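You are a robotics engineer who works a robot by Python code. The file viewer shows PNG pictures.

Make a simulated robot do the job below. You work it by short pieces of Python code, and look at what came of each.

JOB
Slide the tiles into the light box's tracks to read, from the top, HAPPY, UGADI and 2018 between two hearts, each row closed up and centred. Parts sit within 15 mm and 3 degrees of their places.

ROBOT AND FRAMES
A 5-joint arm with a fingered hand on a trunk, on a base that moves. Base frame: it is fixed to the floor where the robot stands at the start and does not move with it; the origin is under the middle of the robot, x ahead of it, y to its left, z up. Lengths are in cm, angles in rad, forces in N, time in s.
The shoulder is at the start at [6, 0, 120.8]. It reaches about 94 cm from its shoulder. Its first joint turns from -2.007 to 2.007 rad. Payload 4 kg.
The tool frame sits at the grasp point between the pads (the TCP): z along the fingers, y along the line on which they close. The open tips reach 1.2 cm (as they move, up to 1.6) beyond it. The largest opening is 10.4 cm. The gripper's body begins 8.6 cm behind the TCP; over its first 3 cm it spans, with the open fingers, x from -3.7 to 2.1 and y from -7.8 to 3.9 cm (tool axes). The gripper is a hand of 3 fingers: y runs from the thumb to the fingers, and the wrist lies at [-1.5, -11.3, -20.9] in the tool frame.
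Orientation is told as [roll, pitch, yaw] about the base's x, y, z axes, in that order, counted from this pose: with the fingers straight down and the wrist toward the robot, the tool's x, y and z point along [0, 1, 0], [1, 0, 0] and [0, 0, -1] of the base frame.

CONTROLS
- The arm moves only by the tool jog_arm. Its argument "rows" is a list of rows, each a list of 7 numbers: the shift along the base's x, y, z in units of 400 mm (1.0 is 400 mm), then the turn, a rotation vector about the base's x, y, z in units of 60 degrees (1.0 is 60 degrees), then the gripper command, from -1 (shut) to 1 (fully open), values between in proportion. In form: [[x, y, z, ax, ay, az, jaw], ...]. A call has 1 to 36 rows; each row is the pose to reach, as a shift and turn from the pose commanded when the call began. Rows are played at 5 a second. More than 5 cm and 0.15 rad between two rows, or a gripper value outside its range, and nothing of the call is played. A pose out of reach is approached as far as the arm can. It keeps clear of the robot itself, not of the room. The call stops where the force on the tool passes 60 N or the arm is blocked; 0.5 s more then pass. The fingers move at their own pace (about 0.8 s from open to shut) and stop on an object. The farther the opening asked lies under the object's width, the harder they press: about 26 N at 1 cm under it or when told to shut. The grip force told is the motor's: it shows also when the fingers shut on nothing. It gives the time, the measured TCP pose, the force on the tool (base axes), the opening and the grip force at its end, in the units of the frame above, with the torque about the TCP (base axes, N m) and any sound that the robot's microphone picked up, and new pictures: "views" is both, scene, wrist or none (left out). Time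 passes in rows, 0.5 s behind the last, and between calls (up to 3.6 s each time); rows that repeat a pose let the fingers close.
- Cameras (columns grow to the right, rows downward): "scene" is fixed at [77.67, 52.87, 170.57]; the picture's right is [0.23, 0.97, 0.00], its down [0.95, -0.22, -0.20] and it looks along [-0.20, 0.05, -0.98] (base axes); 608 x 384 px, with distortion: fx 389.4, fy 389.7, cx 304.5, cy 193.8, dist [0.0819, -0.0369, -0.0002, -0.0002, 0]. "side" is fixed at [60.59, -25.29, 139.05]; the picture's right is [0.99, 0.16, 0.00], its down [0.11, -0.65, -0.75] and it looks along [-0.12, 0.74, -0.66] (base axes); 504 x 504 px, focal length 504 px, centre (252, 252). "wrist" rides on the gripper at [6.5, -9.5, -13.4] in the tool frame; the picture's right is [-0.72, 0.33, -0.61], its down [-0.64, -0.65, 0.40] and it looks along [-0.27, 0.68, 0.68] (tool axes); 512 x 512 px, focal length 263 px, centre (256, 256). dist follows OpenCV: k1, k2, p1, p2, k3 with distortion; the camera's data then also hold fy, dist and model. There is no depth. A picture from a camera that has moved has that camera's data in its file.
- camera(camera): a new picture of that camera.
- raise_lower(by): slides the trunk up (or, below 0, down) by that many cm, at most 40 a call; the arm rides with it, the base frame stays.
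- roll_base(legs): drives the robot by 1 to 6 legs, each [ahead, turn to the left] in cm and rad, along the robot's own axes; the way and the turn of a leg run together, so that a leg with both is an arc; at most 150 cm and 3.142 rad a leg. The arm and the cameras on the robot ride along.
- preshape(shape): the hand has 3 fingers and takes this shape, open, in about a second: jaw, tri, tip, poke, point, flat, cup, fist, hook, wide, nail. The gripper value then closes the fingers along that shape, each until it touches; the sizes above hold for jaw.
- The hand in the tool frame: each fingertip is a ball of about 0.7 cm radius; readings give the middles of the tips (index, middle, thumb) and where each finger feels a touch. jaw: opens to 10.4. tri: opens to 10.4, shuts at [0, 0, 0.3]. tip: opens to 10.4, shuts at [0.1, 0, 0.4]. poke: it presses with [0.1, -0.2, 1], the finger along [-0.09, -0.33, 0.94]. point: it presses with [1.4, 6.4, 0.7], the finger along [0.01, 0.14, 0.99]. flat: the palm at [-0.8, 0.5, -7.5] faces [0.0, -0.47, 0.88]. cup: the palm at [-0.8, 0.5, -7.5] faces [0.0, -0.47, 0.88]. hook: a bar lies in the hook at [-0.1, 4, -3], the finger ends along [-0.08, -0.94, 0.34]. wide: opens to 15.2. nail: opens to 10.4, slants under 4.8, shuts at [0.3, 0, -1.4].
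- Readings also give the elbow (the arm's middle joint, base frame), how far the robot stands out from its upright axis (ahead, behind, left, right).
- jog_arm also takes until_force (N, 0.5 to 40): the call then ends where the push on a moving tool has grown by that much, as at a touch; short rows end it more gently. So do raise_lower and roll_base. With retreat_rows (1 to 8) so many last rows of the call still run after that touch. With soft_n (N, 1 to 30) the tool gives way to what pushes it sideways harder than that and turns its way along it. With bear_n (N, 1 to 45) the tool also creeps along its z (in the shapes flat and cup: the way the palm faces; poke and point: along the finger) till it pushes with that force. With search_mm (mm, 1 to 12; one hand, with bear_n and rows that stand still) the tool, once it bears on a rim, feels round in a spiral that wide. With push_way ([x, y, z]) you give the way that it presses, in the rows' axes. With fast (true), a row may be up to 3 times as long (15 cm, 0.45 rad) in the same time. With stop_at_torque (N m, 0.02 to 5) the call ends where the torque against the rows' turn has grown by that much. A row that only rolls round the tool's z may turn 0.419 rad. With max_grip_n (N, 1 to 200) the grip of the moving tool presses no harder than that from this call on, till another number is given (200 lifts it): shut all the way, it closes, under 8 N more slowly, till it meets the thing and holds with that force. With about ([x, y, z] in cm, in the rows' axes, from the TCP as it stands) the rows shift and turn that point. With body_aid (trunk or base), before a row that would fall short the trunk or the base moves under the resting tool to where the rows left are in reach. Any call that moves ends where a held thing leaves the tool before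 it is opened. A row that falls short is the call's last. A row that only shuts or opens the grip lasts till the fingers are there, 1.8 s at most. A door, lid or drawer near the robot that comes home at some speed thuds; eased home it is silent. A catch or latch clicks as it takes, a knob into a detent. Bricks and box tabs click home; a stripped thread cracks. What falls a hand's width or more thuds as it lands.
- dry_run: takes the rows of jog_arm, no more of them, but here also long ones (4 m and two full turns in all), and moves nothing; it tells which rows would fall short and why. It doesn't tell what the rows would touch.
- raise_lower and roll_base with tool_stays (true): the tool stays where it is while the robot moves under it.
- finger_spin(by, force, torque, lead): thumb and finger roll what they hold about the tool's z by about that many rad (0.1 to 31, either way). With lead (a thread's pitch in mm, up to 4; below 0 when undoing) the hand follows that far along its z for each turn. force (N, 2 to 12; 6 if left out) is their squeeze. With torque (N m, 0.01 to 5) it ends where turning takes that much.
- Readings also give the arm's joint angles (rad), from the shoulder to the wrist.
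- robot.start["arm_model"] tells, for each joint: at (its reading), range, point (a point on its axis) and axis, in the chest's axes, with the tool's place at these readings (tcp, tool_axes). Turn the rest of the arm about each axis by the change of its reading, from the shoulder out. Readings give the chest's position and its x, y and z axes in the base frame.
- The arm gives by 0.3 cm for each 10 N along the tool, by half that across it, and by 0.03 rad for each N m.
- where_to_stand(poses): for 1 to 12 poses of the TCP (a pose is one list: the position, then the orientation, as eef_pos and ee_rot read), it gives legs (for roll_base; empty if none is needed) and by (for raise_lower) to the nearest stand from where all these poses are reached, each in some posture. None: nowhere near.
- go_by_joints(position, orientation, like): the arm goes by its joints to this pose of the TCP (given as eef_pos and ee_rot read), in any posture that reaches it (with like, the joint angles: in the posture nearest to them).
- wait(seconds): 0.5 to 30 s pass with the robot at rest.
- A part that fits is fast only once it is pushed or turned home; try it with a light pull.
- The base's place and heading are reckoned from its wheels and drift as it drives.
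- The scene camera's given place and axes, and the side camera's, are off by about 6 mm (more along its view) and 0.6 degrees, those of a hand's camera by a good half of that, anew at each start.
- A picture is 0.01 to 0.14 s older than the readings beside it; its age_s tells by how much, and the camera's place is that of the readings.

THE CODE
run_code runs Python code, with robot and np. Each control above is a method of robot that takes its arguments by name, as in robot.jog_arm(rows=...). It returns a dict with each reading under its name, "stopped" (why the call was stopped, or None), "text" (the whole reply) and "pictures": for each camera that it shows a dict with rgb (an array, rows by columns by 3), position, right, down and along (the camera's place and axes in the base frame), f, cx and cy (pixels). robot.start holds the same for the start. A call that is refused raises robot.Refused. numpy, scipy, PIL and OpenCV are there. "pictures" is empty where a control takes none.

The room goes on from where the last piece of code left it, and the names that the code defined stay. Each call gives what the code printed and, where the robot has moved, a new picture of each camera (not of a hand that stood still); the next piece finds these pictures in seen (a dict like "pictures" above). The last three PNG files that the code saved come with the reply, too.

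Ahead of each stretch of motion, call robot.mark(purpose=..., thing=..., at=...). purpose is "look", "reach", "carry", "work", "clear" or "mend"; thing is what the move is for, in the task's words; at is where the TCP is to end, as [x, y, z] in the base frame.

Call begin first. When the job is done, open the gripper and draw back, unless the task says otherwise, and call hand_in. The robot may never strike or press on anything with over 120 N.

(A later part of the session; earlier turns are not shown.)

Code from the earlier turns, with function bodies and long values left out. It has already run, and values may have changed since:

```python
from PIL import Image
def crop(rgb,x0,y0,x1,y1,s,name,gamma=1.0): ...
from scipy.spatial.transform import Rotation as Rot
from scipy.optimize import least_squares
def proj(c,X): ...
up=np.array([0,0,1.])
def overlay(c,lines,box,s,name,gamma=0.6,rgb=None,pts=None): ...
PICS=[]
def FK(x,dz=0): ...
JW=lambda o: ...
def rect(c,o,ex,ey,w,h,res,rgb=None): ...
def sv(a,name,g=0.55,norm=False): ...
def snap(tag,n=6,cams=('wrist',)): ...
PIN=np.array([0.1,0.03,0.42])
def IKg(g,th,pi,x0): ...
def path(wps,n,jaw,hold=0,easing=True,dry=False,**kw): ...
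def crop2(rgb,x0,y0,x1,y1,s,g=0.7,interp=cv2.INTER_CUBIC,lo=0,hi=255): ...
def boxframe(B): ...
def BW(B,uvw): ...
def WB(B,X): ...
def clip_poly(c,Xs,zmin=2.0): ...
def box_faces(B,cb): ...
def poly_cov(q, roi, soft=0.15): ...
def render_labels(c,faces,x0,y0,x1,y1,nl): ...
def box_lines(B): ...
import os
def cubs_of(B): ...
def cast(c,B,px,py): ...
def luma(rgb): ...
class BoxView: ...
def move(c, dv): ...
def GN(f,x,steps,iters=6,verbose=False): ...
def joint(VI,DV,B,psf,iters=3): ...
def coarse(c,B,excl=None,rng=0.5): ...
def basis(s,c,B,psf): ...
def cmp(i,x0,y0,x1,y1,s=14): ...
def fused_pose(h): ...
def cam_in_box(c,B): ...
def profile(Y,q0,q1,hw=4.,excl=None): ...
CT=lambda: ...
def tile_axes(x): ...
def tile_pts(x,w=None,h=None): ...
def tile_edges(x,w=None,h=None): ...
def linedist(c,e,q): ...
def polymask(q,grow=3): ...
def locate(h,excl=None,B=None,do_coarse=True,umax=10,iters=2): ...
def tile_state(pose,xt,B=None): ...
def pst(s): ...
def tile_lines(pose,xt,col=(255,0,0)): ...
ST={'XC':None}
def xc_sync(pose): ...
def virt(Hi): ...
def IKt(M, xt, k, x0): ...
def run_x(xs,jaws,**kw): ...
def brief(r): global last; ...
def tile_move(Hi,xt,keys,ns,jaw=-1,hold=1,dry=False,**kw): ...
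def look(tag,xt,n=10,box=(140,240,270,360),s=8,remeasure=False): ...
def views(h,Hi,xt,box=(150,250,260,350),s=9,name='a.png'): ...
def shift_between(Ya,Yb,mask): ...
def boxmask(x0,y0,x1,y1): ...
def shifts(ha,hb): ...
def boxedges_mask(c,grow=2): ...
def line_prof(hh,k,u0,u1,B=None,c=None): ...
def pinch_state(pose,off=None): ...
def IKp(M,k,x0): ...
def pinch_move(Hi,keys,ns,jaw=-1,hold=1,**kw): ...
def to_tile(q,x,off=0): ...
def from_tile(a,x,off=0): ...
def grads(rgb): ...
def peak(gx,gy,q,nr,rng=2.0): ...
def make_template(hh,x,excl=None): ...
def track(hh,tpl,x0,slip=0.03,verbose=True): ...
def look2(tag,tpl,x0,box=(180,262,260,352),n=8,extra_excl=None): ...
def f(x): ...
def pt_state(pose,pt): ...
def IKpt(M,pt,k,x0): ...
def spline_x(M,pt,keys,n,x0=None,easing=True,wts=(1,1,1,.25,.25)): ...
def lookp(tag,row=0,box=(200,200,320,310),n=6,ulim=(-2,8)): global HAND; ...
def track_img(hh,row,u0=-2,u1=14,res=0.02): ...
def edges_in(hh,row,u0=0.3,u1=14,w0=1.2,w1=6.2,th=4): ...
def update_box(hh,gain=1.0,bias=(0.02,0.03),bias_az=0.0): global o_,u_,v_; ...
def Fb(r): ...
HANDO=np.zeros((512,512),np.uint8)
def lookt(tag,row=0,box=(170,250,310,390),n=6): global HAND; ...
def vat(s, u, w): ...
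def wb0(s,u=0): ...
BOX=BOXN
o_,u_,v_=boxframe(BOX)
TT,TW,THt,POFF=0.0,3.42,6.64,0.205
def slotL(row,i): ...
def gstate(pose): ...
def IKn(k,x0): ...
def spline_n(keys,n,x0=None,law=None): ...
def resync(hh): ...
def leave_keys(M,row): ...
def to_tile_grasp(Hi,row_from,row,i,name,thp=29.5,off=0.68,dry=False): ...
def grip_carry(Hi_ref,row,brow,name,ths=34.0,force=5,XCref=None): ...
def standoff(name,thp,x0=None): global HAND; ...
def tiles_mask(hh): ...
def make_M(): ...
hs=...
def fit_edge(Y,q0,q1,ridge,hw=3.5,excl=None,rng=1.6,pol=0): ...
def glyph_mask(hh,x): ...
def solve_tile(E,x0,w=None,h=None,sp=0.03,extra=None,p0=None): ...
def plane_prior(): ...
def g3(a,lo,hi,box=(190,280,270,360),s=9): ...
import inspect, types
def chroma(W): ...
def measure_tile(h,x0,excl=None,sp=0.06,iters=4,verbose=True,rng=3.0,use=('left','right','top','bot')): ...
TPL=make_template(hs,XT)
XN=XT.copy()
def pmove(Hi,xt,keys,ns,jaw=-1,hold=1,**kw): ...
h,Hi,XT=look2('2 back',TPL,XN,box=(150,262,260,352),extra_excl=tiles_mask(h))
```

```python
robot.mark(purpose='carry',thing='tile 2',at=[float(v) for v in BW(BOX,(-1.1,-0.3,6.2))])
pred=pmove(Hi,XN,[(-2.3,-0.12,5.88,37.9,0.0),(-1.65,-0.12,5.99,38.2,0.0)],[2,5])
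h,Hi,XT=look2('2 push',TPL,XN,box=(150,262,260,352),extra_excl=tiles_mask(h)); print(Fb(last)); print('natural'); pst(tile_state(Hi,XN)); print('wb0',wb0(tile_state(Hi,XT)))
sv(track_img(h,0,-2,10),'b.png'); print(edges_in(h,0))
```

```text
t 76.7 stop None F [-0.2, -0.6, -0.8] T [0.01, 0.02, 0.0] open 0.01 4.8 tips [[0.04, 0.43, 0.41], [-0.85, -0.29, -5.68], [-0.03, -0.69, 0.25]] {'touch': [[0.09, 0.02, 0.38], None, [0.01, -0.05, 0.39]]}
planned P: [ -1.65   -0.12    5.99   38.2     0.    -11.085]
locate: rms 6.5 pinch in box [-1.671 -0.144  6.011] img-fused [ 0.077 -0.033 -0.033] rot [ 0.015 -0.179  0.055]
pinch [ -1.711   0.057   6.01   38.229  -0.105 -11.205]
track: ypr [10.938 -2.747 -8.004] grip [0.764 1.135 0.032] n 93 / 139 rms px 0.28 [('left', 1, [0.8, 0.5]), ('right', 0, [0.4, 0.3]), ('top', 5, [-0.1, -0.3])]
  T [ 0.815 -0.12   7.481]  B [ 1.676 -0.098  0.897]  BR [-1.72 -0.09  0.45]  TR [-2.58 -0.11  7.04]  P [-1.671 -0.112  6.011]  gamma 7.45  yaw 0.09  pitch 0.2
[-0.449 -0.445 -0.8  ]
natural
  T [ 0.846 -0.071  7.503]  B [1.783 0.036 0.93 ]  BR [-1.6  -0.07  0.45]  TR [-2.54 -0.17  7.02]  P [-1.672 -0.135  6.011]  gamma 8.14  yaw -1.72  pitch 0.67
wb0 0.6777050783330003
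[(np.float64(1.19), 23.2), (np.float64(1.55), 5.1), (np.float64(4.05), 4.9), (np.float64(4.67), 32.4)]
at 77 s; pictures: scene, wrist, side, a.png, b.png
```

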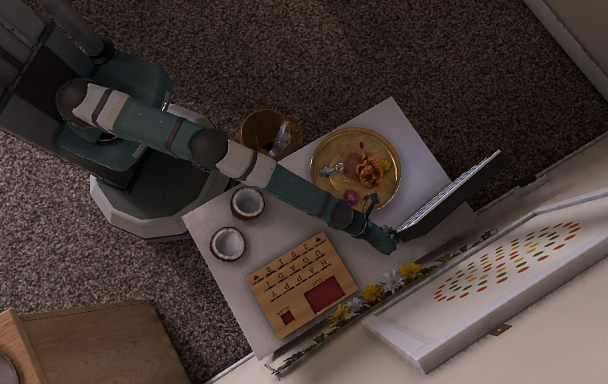

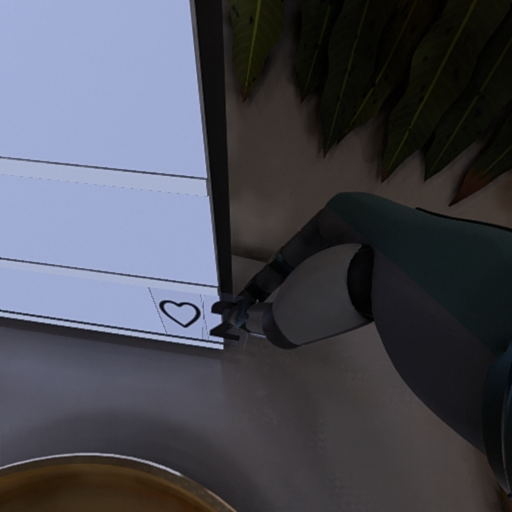

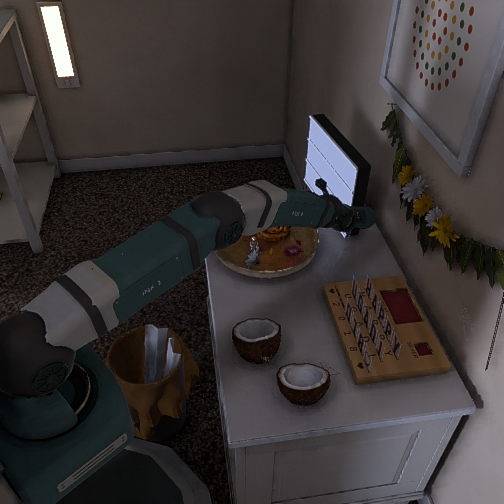

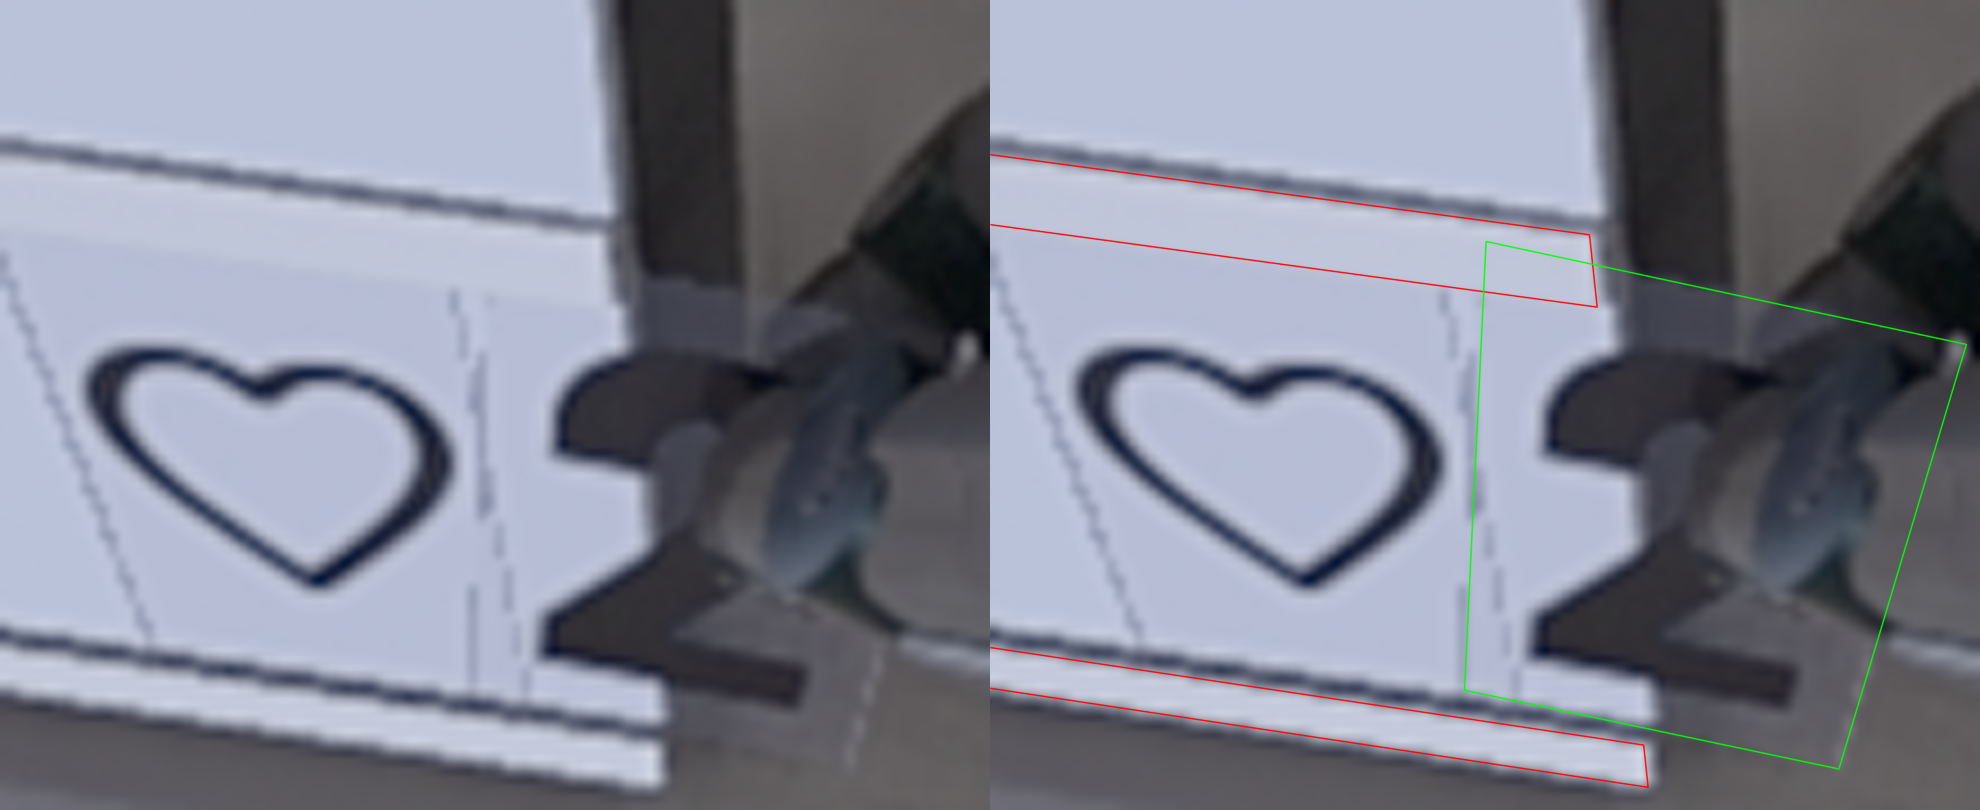

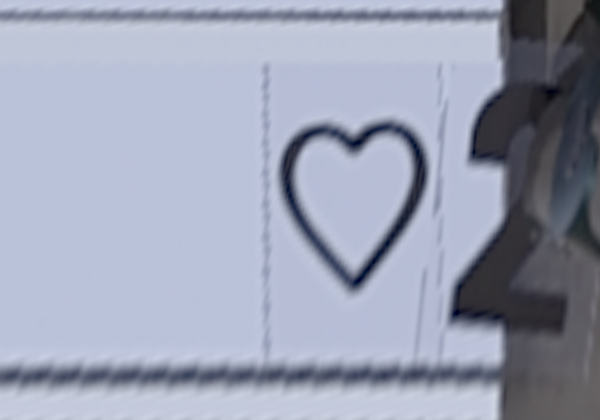

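```python
L_=[p for p in PICS if 'wi' in p]
print([(i,p['tag']) for i,p in enumerate(L_)])
sel=L_[-9:]
ims=[]
for p in sel:
    a=rect(p['wi'],BW(BOX,(5.2,-0.05,7.9)),-u_,-up,5.0,8.0,0.02); ims.append(a)
    Y=luma(a); d=np.clip(170-Y,0,None); d[:80]=0; d[340:]=0; d[:,195:]=0; d[:,:30]=0
    yy,xx=np.mgrid[:d.shape[0],:d.shape[1]]; cy=(d*yy).sum()/d.sum(); cx=(d*xx).sum()/d.sum()
    cp=WB(BOX,p['wi']['position'])
    # lip line
    pr=Y[345:,40:180].mean(1); dd=np.clip(pr.max()-20-pr,0,None); dd[45:]=0; pr2=Y[:40,40:180].mean(1); d2=np.clip(pr2.max()-20-pr2,0,None)
    print(p['tag'],'heart centroid u %.3f w %.3f'%(5.2-(cx+.5)*.02,7.9-(cy+.5)*.02),'sd',np.sqrt((d*(yy-cy)**2).sum()/d.sum()).round(2),'cam',cp,'lines',(7.9-((dd*np.arange(len(dd))).sum()/dd.sum()+345.5)*.02).round(3),(7.9-((d2*np.arange(len(d2))).sum()/d2.sum()+.5)*.02).round(3))
sv(np.hstack(ims[-8:]),'a.png')
```

```text
[(0, 'stand_heartL2'), (1, 'h1_corner'), (2, 'h1_press'), (3, 'h1_low'), (4, 'h1_lean'), (5, 'h1_top'), (6, 'h1_in'), (7, 'h1_deep'), (8, 'point1'), (9, 'push1'), (10, 'push2'), (11, 'push3'), (12, 'push4'), (13, 'push5'), (14, 'th1'), (15, 'th2'), (16, 'th3'), (17, 'standoff 2'), (18, '2 mouth'), (19, '2 seated'), (20, '2 top in'), (21, '2 in'), (22, '2 back'), (23, '2 push')]
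th2 heart centroid u 2.495 w 3.266 sd 70.75 cam [-2.449 -8.539 17.838] lines 0.405 7.67
th3 heart centroid u 2.800 w 3.209 sd 67.62 cam [-1.413 -8.388 17.862] lines 0.455 7.727
standoff 2 heart centroid u 2.920 w 3.961 sd 65.84 cam [ -5.647 -11.077  21.185] lines 0.502 7.73
2 mouth heart centroid u 2.925 w 3.949 sd 66.7 cam [-3.972 -9.84  21.148] lines 0.482 7.721
2 seated heart centroid u 2.926 w 3.925 sd 67.35 cam [-3.948 -9.696 20.621] lines 0.489 7.711
2 top in heart centroid u 2.919 w 3.980 sd 65.21 cam [-3.38  -9.727 20.664] lines 0.486 7.714
2 in heart centroid u 2.870 w 3.893 sd 67.96 cam [-2.083 -9.66  20.886] lines 0.49 7.71
2 back heart centroid u 2.947 w 3.940 sd 64.51 cam [-3.846 -9.891 20.411] lines 0.489 7.718
2 push heart centroid u 2.927 w 3.916 sd 65.28 cam [-3.268 -9.998 20.548] lines 0.494 7.717
at 77 s; pictures: a.png
```

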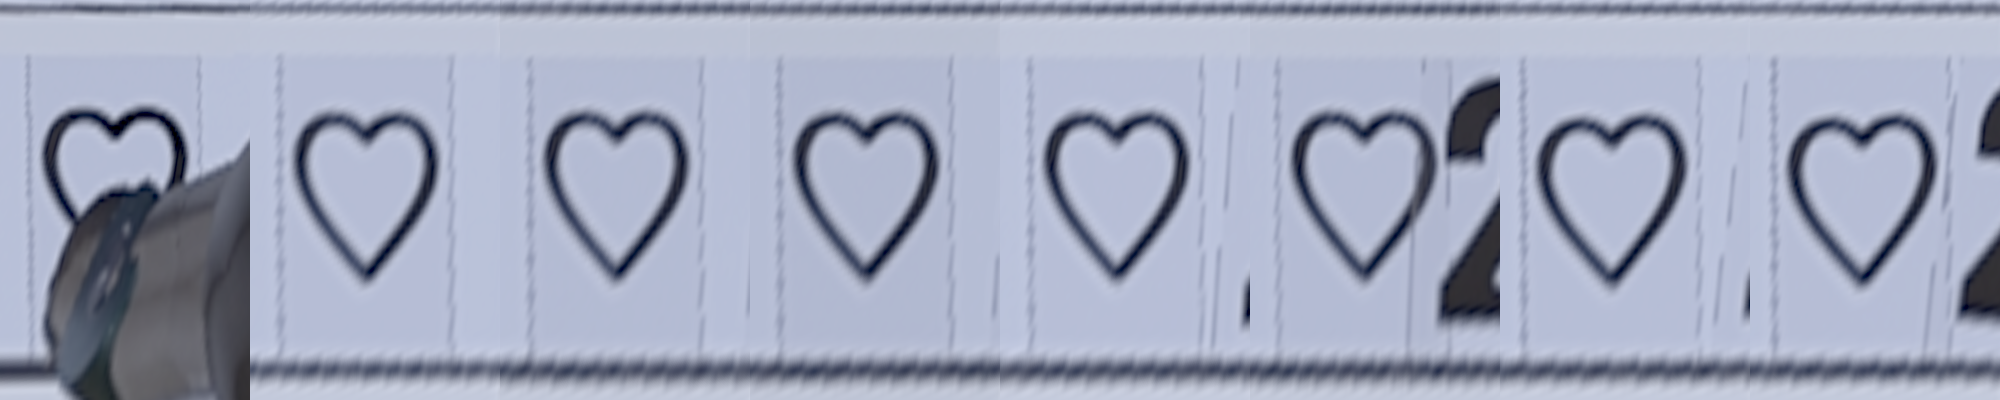

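```python
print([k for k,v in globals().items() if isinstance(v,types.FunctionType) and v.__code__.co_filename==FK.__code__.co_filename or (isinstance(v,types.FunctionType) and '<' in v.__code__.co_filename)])
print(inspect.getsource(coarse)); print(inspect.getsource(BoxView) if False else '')
Mb=np.stack([u_,v_,up])
IDX=np.array([0.01,5.84,0.25])
def IKd(M,pt,nt,k,x0):
    def f(x):
        p,R=M(x); return np.r_[WB(BOX,p+R@pt)-k[:3],(R@nt-v_)*10]
    s=least_squares(f,x0,bounds=([-1.95,-0.31,0.05,-2.0,-3],[1.95,2.7,2.56,2.0,3])); return s.x,np.linalg.norm(s.fun)
for nt in [(-0.76,0.15,0.63),(-0.62,0.15,0.77),(-0.45,0.15,0.88)]:
    nt=np.array(nt); nt/=np.linalg.norm(nt); print(nt)
    for row in (0,2):
        x=np.array([0,1.3,0.8,0.2,-1.0])
        for u in (1,5,8,10,12,14):
            x,e=IKd(FK,IDX,nt,np.array([u,-0.8,4.3+7.16*row]),x); p,R=FK(x)
            print(row,u,x,round(e,2),'thumb',WB(BOX,p+R@np.array([0,-5.86,.25])).round(1),'cam',WB(BOX,p+R@np.array([6.5,-9.5,-13.4])).round(1),'wrist',WB(BOX,p+R@np.array([-1.5,-11.3,-20.9])).round(1))
```

```text
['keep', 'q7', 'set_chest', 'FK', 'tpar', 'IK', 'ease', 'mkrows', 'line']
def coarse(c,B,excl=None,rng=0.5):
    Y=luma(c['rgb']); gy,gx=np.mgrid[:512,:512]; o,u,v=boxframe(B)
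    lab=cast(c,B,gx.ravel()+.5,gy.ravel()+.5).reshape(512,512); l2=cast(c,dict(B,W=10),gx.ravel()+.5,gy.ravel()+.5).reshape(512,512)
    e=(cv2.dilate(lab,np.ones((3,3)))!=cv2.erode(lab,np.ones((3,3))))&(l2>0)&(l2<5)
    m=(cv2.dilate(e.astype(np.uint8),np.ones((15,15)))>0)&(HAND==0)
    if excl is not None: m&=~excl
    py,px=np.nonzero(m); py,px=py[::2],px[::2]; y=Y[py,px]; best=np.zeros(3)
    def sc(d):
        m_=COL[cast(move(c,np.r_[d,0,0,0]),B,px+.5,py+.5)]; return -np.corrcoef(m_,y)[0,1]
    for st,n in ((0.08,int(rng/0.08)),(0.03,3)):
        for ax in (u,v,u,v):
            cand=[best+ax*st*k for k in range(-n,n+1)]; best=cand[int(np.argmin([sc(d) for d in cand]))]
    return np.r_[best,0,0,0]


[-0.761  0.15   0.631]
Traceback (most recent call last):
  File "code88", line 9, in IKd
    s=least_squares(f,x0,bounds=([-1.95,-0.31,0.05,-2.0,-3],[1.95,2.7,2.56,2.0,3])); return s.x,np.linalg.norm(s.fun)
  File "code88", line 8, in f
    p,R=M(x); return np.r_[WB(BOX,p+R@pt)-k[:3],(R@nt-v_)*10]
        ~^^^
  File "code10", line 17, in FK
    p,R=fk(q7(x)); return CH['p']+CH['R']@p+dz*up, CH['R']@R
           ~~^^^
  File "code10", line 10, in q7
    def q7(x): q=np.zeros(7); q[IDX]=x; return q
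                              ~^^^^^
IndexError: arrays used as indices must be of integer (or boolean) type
at 77 s; pictures: none, as the robot has not moved
```

```python
IDX=[0,1,3,5,6]
print(FK(ST['XC'])[0], last['eef_pos'])
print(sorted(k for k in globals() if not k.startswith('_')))
ITIP=np.array([0.01,5.84,0.25])
for nt in [(-0.76,0.15,0.63),(-0.45,0.15,0.88)]:
    nt=np.array(nt); nt/=np.linalg.norm(nt); print(nt)
    for row in (0,2):
        x=np.array([0,1.3,0.8,0.2,-1.0])
        for u in (1,5,8,10,12,14):
            x,e=IKd(FK,ITIP,nt,np.array([u,-0.8,4.3+7.16*row]),x); p,R=FK(x)
            print(row,u,x,round(e,2),'thumb',WB(BOX,p+R@np.array([0,-5.86,.25])).round(1),'cam',WB(BOX,p+R@np.array([6.5,-9.5,-13.4])).round(1),'wrist',WB(BOX,p+R@np.array([-1.5,-11.3,-20.9])).round(1))
```

```text
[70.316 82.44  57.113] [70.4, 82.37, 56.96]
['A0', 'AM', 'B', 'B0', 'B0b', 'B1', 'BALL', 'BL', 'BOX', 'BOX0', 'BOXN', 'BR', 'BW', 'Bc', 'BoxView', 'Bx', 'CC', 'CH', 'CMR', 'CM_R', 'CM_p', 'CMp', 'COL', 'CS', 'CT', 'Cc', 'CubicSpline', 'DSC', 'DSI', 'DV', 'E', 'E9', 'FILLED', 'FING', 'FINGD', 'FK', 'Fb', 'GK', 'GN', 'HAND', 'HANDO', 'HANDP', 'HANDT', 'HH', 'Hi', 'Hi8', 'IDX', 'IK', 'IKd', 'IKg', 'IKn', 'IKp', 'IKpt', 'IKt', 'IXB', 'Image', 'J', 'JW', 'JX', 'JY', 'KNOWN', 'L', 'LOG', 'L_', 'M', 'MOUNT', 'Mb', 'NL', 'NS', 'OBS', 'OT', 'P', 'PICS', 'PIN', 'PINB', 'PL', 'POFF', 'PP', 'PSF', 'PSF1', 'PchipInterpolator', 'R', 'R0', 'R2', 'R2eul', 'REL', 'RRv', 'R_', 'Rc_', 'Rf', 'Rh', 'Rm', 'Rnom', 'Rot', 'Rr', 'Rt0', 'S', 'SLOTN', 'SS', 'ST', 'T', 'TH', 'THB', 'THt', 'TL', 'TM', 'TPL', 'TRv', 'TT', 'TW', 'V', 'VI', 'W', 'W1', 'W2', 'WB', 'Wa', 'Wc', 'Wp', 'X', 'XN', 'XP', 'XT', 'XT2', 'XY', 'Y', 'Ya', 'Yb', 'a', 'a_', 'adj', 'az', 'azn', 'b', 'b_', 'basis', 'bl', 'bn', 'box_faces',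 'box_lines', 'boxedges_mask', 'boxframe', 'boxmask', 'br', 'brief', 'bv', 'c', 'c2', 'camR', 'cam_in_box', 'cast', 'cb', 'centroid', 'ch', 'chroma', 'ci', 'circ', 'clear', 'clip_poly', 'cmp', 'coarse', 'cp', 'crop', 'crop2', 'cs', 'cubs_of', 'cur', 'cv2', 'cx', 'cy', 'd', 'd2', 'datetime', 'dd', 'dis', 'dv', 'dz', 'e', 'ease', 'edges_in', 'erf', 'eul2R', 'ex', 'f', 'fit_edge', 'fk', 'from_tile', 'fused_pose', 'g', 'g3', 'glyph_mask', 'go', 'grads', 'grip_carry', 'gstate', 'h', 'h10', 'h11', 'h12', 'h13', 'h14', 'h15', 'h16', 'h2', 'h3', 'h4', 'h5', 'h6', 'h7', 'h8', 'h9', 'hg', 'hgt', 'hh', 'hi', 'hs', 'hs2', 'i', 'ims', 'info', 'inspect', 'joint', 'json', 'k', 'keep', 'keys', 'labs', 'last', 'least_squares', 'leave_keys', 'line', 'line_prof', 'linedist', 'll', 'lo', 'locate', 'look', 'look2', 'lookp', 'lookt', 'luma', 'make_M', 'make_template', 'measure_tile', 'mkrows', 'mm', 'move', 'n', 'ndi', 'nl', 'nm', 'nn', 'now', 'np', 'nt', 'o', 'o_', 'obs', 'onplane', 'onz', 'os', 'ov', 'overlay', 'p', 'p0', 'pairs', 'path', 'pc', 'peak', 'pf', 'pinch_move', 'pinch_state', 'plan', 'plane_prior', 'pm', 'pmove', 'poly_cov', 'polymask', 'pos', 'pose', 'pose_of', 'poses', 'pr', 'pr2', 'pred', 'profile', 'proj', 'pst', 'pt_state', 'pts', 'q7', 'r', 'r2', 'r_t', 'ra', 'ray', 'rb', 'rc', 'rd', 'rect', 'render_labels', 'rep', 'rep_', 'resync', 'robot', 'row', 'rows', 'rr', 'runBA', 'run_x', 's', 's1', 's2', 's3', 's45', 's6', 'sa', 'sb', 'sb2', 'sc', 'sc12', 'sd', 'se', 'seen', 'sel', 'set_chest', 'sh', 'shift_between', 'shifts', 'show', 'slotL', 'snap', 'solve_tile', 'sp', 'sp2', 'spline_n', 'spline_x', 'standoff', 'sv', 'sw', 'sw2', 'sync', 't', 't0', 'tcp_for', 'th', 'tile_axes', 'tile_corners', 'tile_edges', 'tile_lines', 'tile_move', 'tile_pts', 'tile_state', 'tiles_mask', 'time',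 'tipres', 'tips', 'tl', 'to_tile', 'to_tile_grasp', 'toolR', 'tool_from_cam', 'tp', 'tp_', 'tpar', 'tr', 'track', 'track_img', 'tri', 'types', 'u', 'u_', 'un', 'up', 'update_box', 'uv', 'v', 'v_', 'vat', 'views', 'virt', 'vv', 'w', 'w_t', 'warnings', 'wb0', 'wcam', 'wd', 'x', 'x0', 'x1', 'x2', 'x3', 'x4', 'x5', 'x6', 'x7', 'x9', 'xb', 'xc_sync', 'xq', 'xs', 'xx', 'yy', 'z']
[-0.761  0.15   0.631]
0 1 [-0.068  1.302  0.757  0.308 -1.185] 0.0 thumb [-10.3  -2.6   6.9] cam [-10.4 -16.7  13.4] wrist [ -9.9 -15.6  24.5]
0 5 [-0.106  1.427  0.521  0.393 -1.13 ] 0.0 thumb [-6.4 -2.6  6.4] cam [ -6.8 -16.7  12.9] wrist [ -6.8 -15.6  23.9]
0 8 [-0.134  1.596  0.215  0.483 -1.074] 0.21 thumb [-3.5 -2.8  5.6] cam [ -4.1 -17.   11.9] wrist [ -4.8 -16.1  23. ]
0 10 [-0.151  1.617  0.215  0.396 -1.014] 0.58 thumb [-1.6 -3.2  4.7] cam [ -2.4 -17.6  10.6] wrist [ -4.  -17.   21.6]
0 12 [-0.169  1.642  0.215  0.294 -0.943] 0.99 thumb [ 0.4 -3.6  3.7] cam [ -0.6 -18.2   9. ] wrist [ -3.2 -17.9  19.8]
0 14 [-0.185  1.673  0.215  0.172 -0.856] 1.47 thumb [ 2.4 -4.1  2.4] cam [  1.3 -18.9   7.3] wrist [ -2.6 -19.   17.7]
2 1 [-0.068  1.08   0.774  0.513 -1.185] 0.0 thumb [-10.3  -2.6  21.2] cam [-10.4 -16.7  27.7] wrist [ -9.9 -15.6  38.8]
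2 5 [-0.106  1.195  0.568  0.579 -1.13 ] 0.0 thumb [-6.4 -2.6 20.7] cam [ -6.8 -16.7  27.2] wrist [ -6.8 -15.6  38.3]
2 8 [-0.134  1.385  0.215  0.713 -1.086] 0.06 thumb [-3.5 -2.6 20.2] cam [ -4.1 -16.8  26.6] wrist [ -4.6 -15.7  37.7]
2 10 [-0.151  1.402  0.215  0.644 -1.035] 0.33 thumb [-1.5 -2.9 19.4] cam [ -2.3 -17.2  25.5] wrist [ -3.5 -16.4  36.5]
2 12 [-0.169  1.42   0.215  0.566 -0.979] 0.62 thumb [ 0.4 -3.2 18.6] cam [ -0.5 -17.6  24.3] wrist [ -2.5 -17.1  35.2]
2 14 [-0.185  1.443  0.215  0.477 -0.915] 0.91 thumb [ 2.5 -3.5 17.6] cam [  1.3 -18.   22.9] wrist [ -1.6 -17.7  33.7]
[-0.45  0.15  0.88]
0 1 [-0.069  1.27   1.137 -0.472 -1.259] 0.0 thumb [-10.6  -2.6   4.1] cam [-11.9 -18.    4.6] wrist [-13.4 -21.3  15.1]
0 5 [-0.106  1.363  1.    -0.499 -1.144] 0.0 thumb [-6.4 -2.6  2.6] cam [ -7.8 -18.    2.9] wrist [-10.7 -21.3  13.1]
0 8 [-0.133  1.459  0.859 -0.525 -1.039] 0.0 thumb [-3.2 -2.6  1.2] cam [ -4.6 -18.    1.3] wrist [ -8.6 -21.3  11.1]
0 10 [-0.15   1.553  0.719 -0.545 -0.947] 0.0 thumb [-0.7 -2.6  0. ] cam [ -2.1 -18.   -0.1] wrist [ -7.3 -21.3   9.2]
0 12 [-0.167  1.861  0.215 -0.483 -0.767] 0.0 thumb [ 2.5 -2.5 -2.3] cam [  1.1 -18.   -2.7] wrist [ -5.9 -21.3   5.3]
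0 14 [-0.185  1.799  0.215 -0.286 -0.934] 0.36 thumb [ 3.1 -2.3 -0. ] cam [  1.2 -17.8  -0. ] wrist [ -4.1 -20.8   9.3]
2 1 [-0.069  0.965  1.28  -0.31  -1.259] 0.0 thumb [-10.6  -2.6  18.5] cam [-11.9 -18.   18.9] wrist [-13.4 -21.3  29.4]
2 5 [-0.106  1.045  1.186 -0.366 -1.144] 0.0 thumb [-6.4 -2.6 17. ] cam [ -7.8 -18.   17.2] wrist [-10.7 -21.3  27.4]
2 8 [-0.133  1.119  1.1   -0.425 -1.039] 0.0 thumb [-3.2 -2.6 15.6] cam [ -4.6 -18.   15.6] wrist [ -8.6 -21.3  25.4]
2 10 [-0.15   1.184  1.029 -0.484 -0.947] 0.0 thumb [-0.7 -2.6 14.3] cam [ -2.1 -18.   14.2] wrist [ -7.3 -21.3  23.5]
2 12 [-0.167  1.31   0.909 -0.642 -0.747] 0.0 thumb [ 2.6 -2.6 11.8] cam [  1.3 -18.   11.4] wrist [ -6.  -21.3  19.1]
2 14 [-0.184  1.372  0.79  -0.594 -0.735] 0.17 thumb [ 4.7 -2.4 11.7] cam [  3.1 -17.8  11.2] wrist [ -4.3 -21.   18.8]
at 77 s; pictures: none, as the robot has not moved
```

```python
pred=pmove(Hi,XN,[(-1.0,-0.11,6.15,34.6,-0.1)],[4],hold=0)
robot.mark(purpose='clear',thing='tile 2',at=[float(v) for v in FK(ST['XC'])[0]])
run_x([ST['XC']]*2,JW(1.6))
HAND=HANDO; h=snap('2 released',8); Hi=locate(h,tiles_mask(h)|polymask(proj(CT(),tile_pts(XT)[0]),5)); print(pinch_state(Hi))
crop(h['wi']['rgb'],150,262,290,362,9,'a.png',0.55); sv(track_img(h,0,-2,10),'b.png'); print(edges_in(h,0))
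```

```text
t 78.0 stop None F [0.3, 0.3, 0.5] T [0.01, -0.02, 0.05] open 0.01 4.9 tips [[0.04, 0.43, 0.41], [-0.85, -0.29, -5.68], [-0.03, -0.69, 0.25]] {'touch': [[0.12, 0.02, 0.4], None, [0.13, -0.12, 0.23]]}
planned P: [-1.    -0.11   6.15  34.6   -0.1   -8.395]
t 79.4 stop None F [-0.2, 0.0, 0.1] T [-0.02, -0.03, 0.0] open 1.7 0.0 tips [[-0.01, 1.49, 0.46], [-0.93, -0.38, -4.83], [0.02, -1.64, 0.34]] {'mean force': [0.05, 0.08, -0.28]}
locate: rms 6.6 pinch in box [-1.019 -0.144  6.165] img-fused [ 0.066 -0.04   0.075] rot [-0.058 -0.156  0.01 ]
[-1.049  0.058  6.165 34.66  -0.014 -8.468]
[(np.float64(0.47), 4.3), (np.float64(1.19), 19.3), (np.float64(1.79), 4.4), (np.float64(3.99), 4.5), (np.float64(4.61), 24.6)]
at 79 s; pictures: scene, wrist, side, a.png, b.png
```

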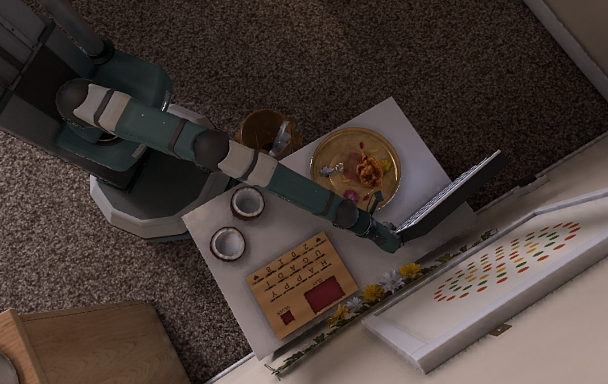

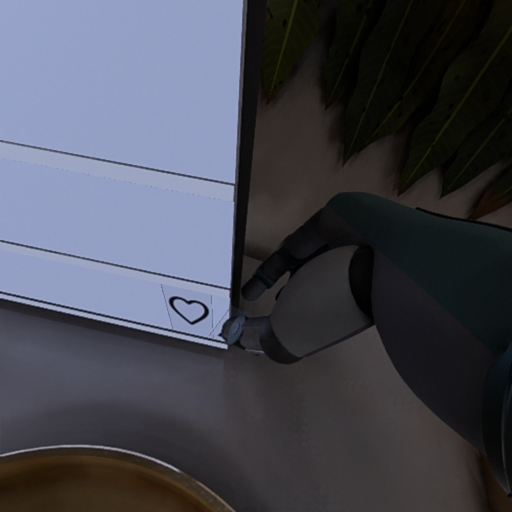

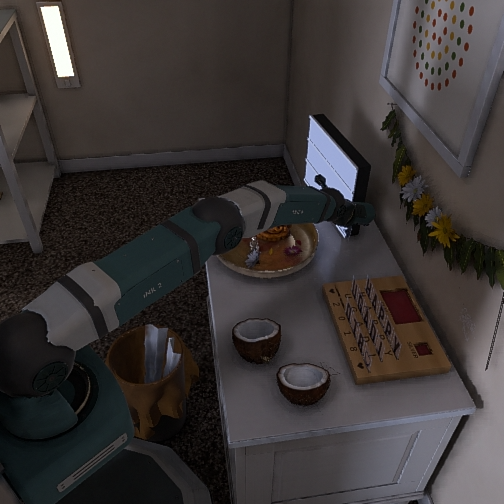

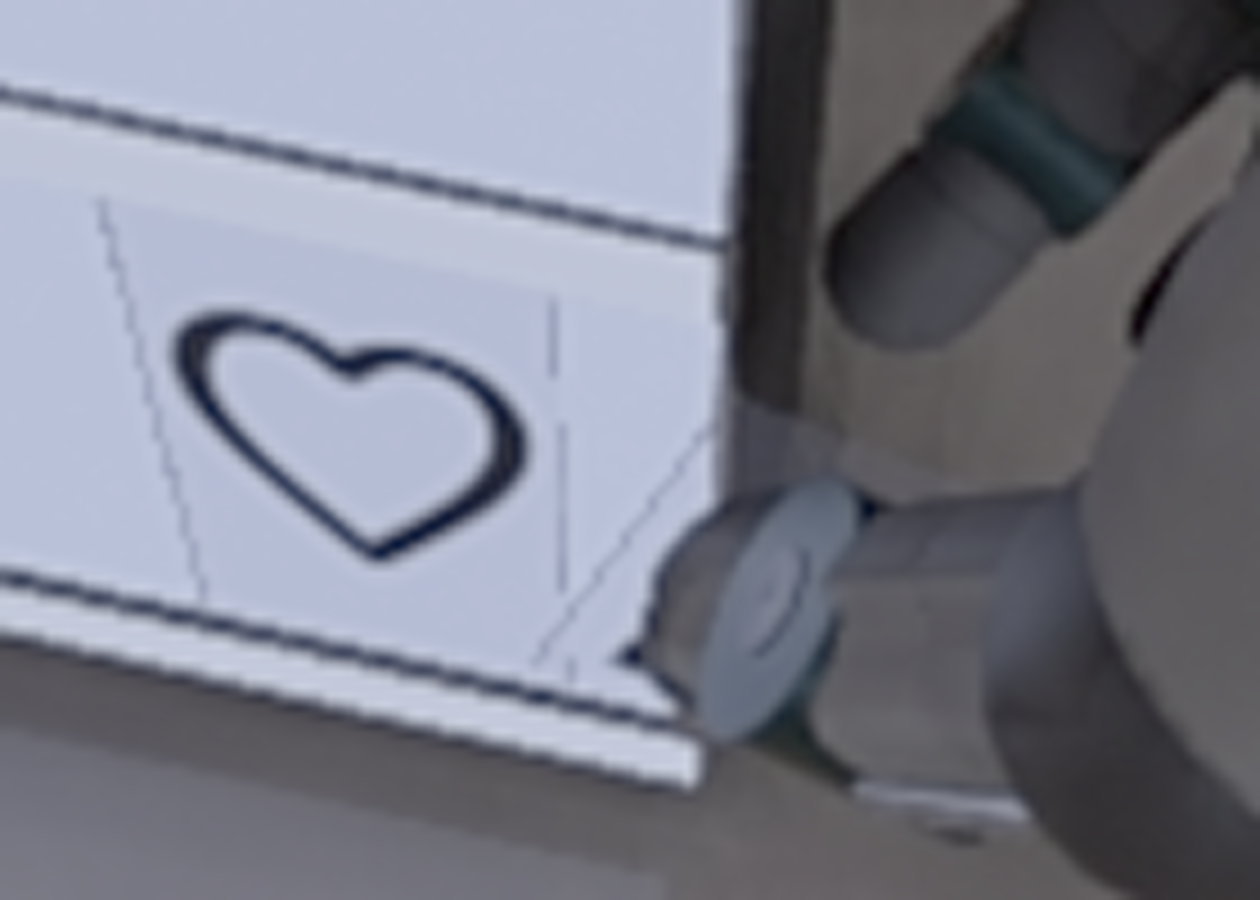

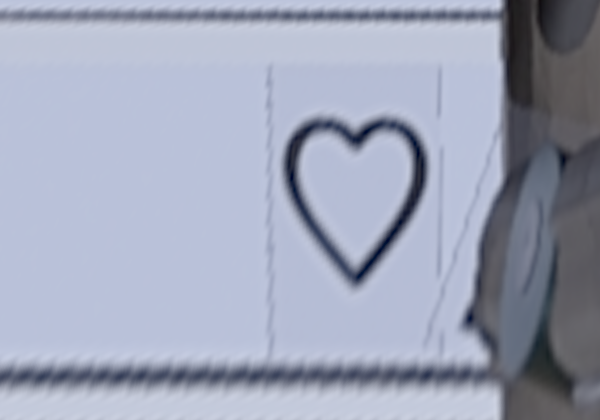

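```python
h=snap('2 tipped',40,cams=('wrist','side')); Hi=locate(h,tiles_mask(h)|polymask(proj(CT(),tile_pts(XT)[0]),5)); print(pinch_state(Hi))
def tile_in_box(Bu,Bw,gam,v=-0.05,lean=0,yaw=0):
    g=np.radians(gam); l=np.array([np.cos(g),0,np.sin(g)]); t=np.array([-np.sin(g),0,np.cos(g)])
    C=np.array([Bu,v,Bw])+np.array([THt*t,0*t,-TW*l,THt*t-TW*l]); C[:,1]+=-np.radians(lean)*(C[:,2]-0.64)-np.radians(yaw)*C[:,0]; return C
C=tile_in_box(1.55,1.22,20.5); ol=[(BW(BOX,np.r_[C,C[:1]]),(0,255,0))]
Cc=chroma(h['w']['rgb']); lo,hi=np.percentile(Cc[280:365,235:290],[3,90]); ci=np.repeat(np.clip((Cc-lo)/(hi-lo),0,1)[...,None]*255,3,2)
overlay(h['wi'],ol,(195,280,295,375),10,'b.png',1.0,rgb=ci)
overlay(h['wi'],ol+box_lines(BOX)[:4],(195,280,295,375),10,'tmp_.png',0.5); a=np.array(Image.open('tmp_.png')); os.remove('tmp_.png')
Image.fromarray(np.hstack([crop2(h['w']['rgb'],195,280,295,375,10,0.5),a])).save('a.png')
crop(h['cams']['side']['rgb'],320,180,390,250,12,'c.png',0.55)
```

```text
locate: rms 6.6 pinch in box [-1.017 -0.142  6.163] img-fused [ 0.068 -0.038  0.072] rot [-0.059 -0.147  0.014]
[-1.047  0.06   6.163 34.661 -0.023 -8.465]
at 79 s; pictures: b.png, a.png, c.png
```

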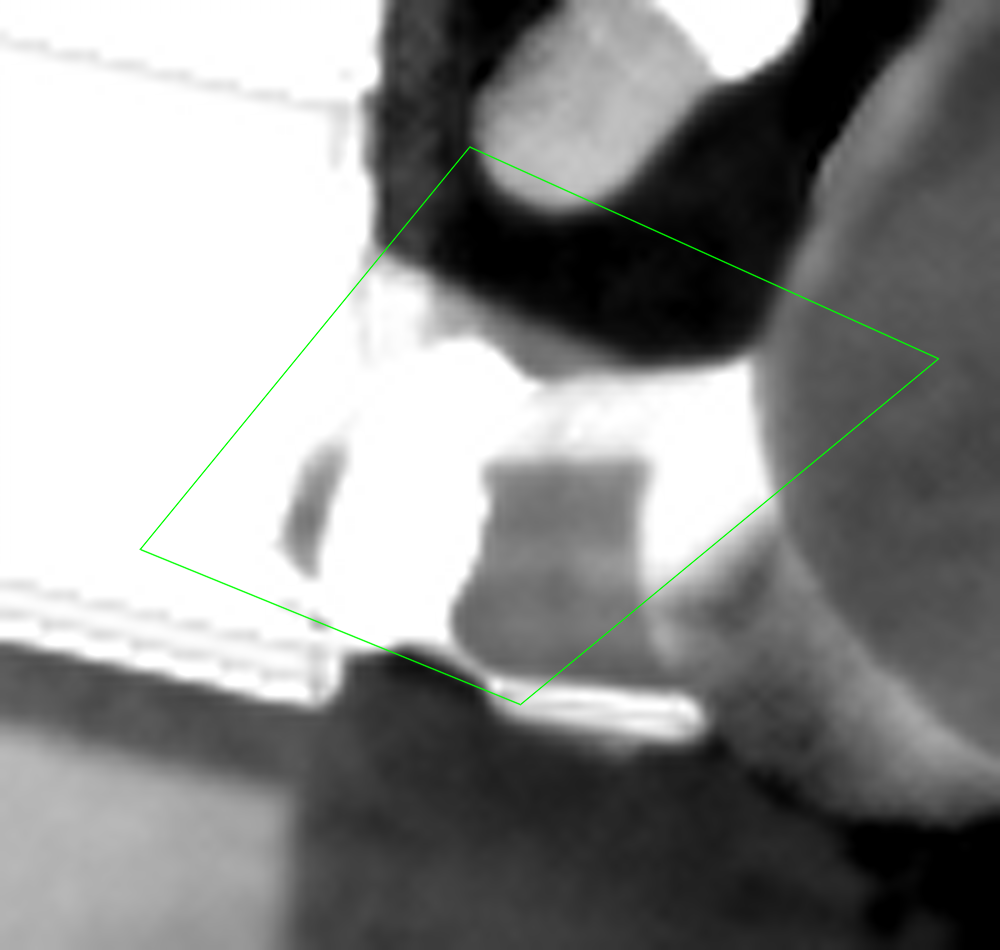

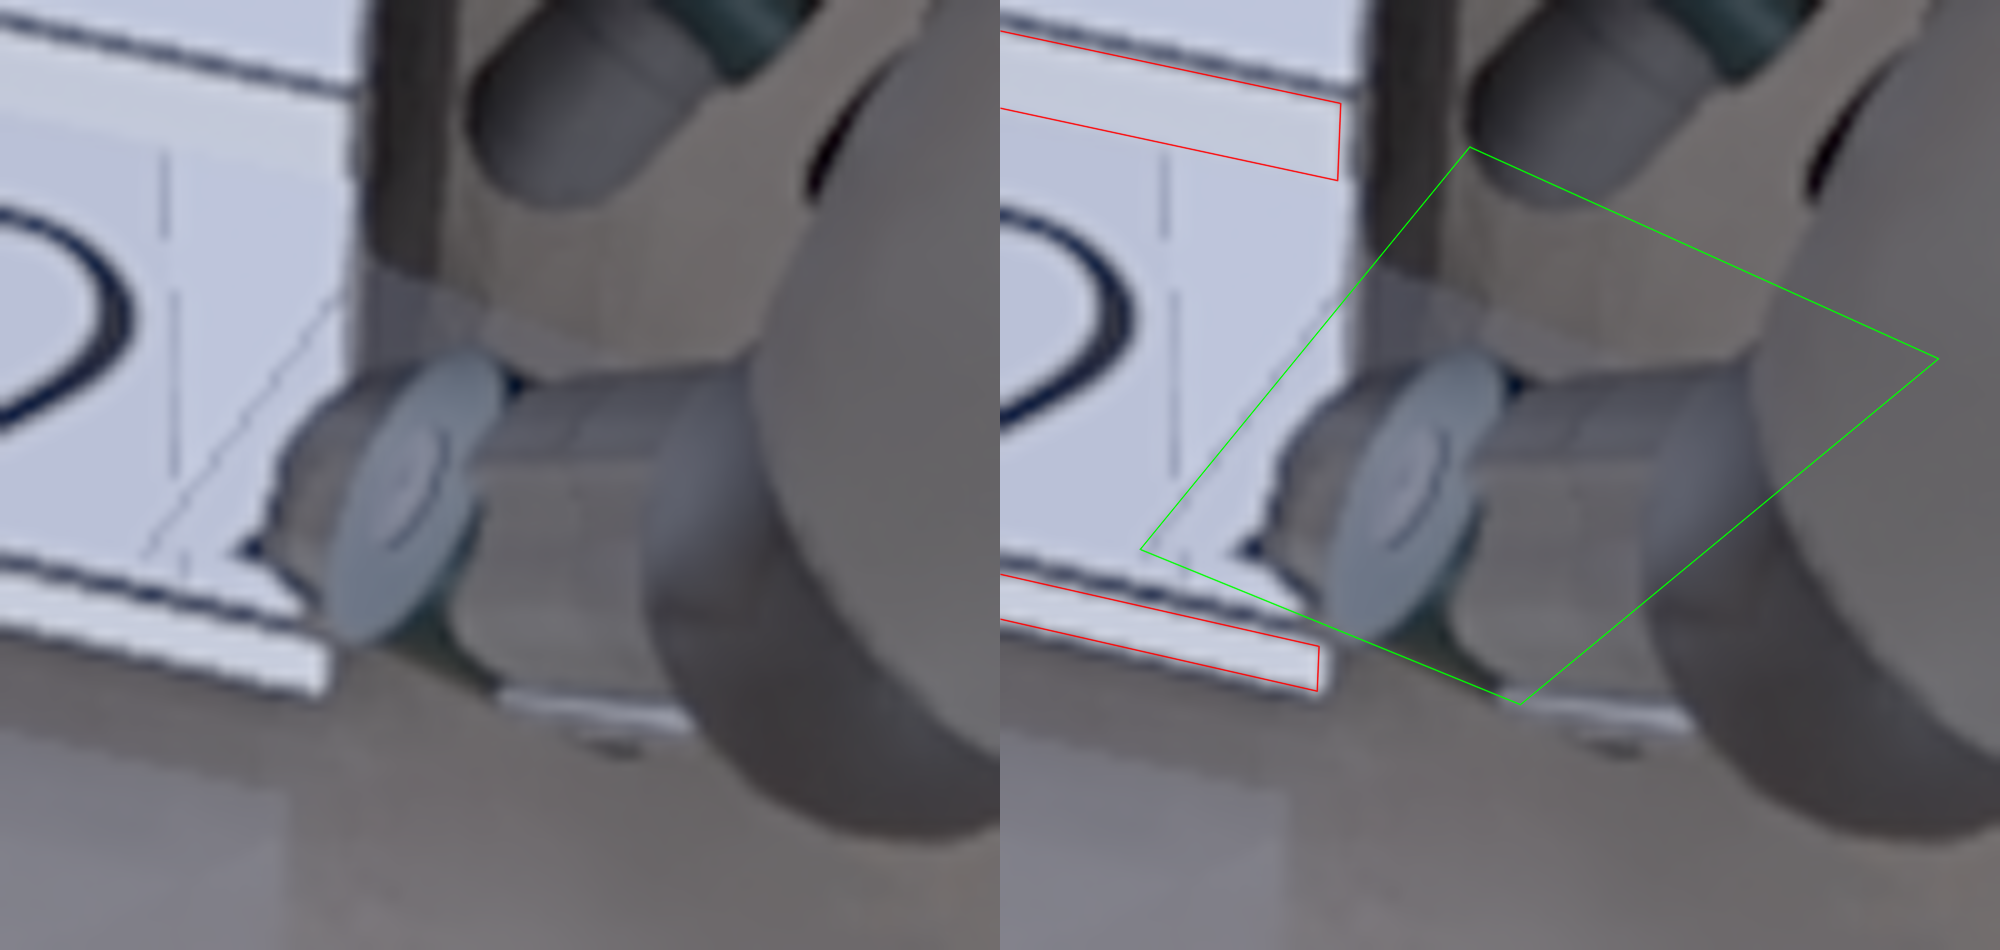

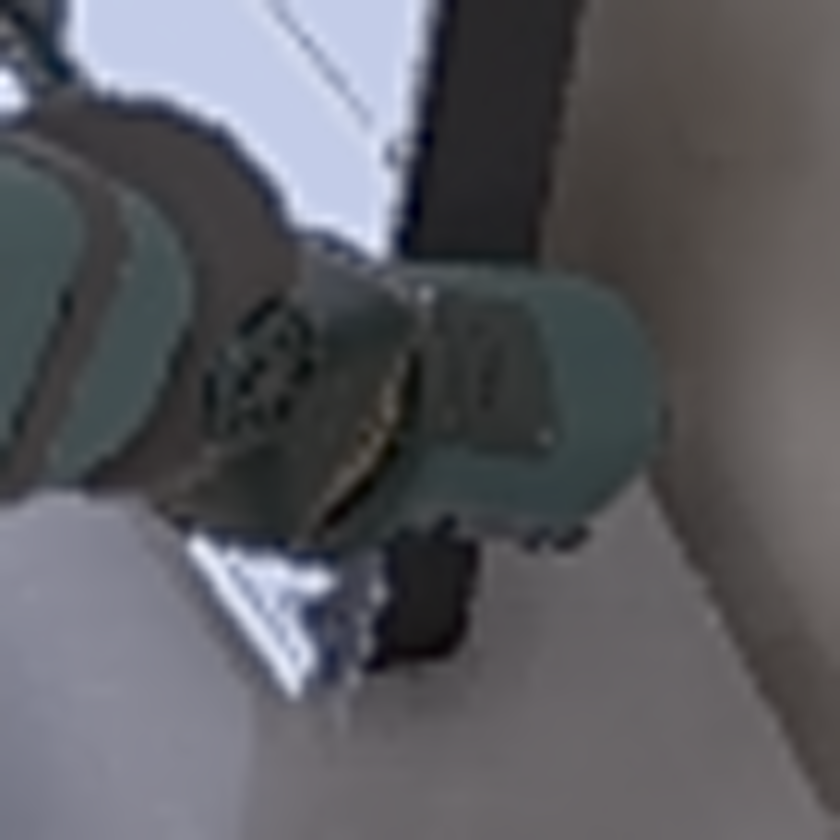

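```python
ga=to_tile(np.array([[185+218/9,275+526/9],[185+233/9,275+328/9]]),hs['xt']); print(ga)
def tile6(y):
    R=Rot.from_rotvec(np.radians(y[3:6])).as_matrix(); l=R@np.array([1,0,0.]); t=R@np.array([0,0,1.]); B=y[:3]
    return np.array([B+THt*t,B,B-TW*l,B+THt*t-TW*l]),l,t
c=h['wi']; Wc=h['w']['rgb']
o=fit_edge(Wc,np.array([210.5,334.2]),np.array([228.,311.2]),True,2.6,None,1.6); print(o)
o2=fit_edge(chroma(Wc),np.array([242.,310.]),np.array([254.,315.]),False,3.0,None,1.6); print(o2)
o3=fit_edge(Wc,np.array([233.5,306.5]),np.array([238.5,308.5]),False,3.0,None,1.6); print(o3)
```

```text
[[ 2.853 -5.778]
 [ 2.889 -2.531]]
([array([214.076, 329.235]), array([224.134, 315.935])], np.float64(0.17867234929321604), array([ -2.919, -32.582]))
([array([244.625, 310.864]), array([251.589, 313.623])], np.float64(0.20276457132911324), array([11.595]))
([array([234.576, 307.111]), array([237.309, 308.176])], np.float64(0.10849645395857985), array([7.373]))
at 79 s; pictures: none, as the robot has not moved
```

```python
def fT(y):
    C,l,t=tile6(y); Cw=BW(BOX,C); r=[]
    r+=[linedist(c,(Cw[0],Cw[1]),q)/0.2 for q in o[0]]
    r+=[linedist(c,(Cw[0],Cw[3]),q)/0.3 for q in o2[0]+o3[0]]
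    g=C[3]+ga[0,0]*l+ga[0,1]*t; r+=list((proj(c,BW(BOX,g))[0]-[218.0,335.2])/0.4)
    s=C[1][0]/(C[1][0]-C[2][0]); e=C[1]+(C[2]-C[1])*s; r+=[(e[1]+0.12)/0.08,(e[2]-0.64)/0.05,(C[2][2]-0.02)/0.2]
    return np.array(r)
s=least_squares(fT,[1.5,-0.1,1.2,8,-18,0]); y=s.x; C,l,t=tile6(y); print(y,s.fun); print(C); nn_=np.cross(t,l); print('l',l,'t',t,'n',nn_)
print('sd',np.sqrt(np.diag(np.linalg.inv(s.jac.T@s.jac))))
th_=WB(BOX,Hi[0]+Hi[1]@np.array([0.02,-1.64,0.34])); ix_=WB(BOX,Hi[0]+Hi[1]@np.array([0,1.49,0.46])); print('thumb',th_,(th_-C[1])@nn_,'index',ix_,(ix_-C[1])@nn_)
ol=[(BW(BOX,np.r_[C,C[:1]]),(0,255,0))]
overlay(h['wi'],ol+box_lines(BOX)[:4],(195,280,295,375),10,'a.png',0.5); YT=y.copy()
```

```text
[  1.551  -0.08    1.112   7.934 -16.814   0.592] [-0.188  0.049 -0.25  -0.024  0.133  0.169  0.13   0.485  0.702  0.066  0.516]
[[-0.358 -0.993  7.405]
 [ 1.551 -0.08   1.112]
 [-1.722 -0.046  0.123]
 [-3.632 -0.959  6.417]]
l [ 0.957 -0.01   0.289] t [-0.288 -0.138  0.948] n [-0.03   0.99   0.135]
sd [0.023 0.042 0.047 0.341 0.355 1.224]
thumb [-0.881 -1.811  6.184] -0.9577018807171158 index [-1.291  1.293  6.073] 2.1135513501438714
at 79 s; pictures: a.png
```

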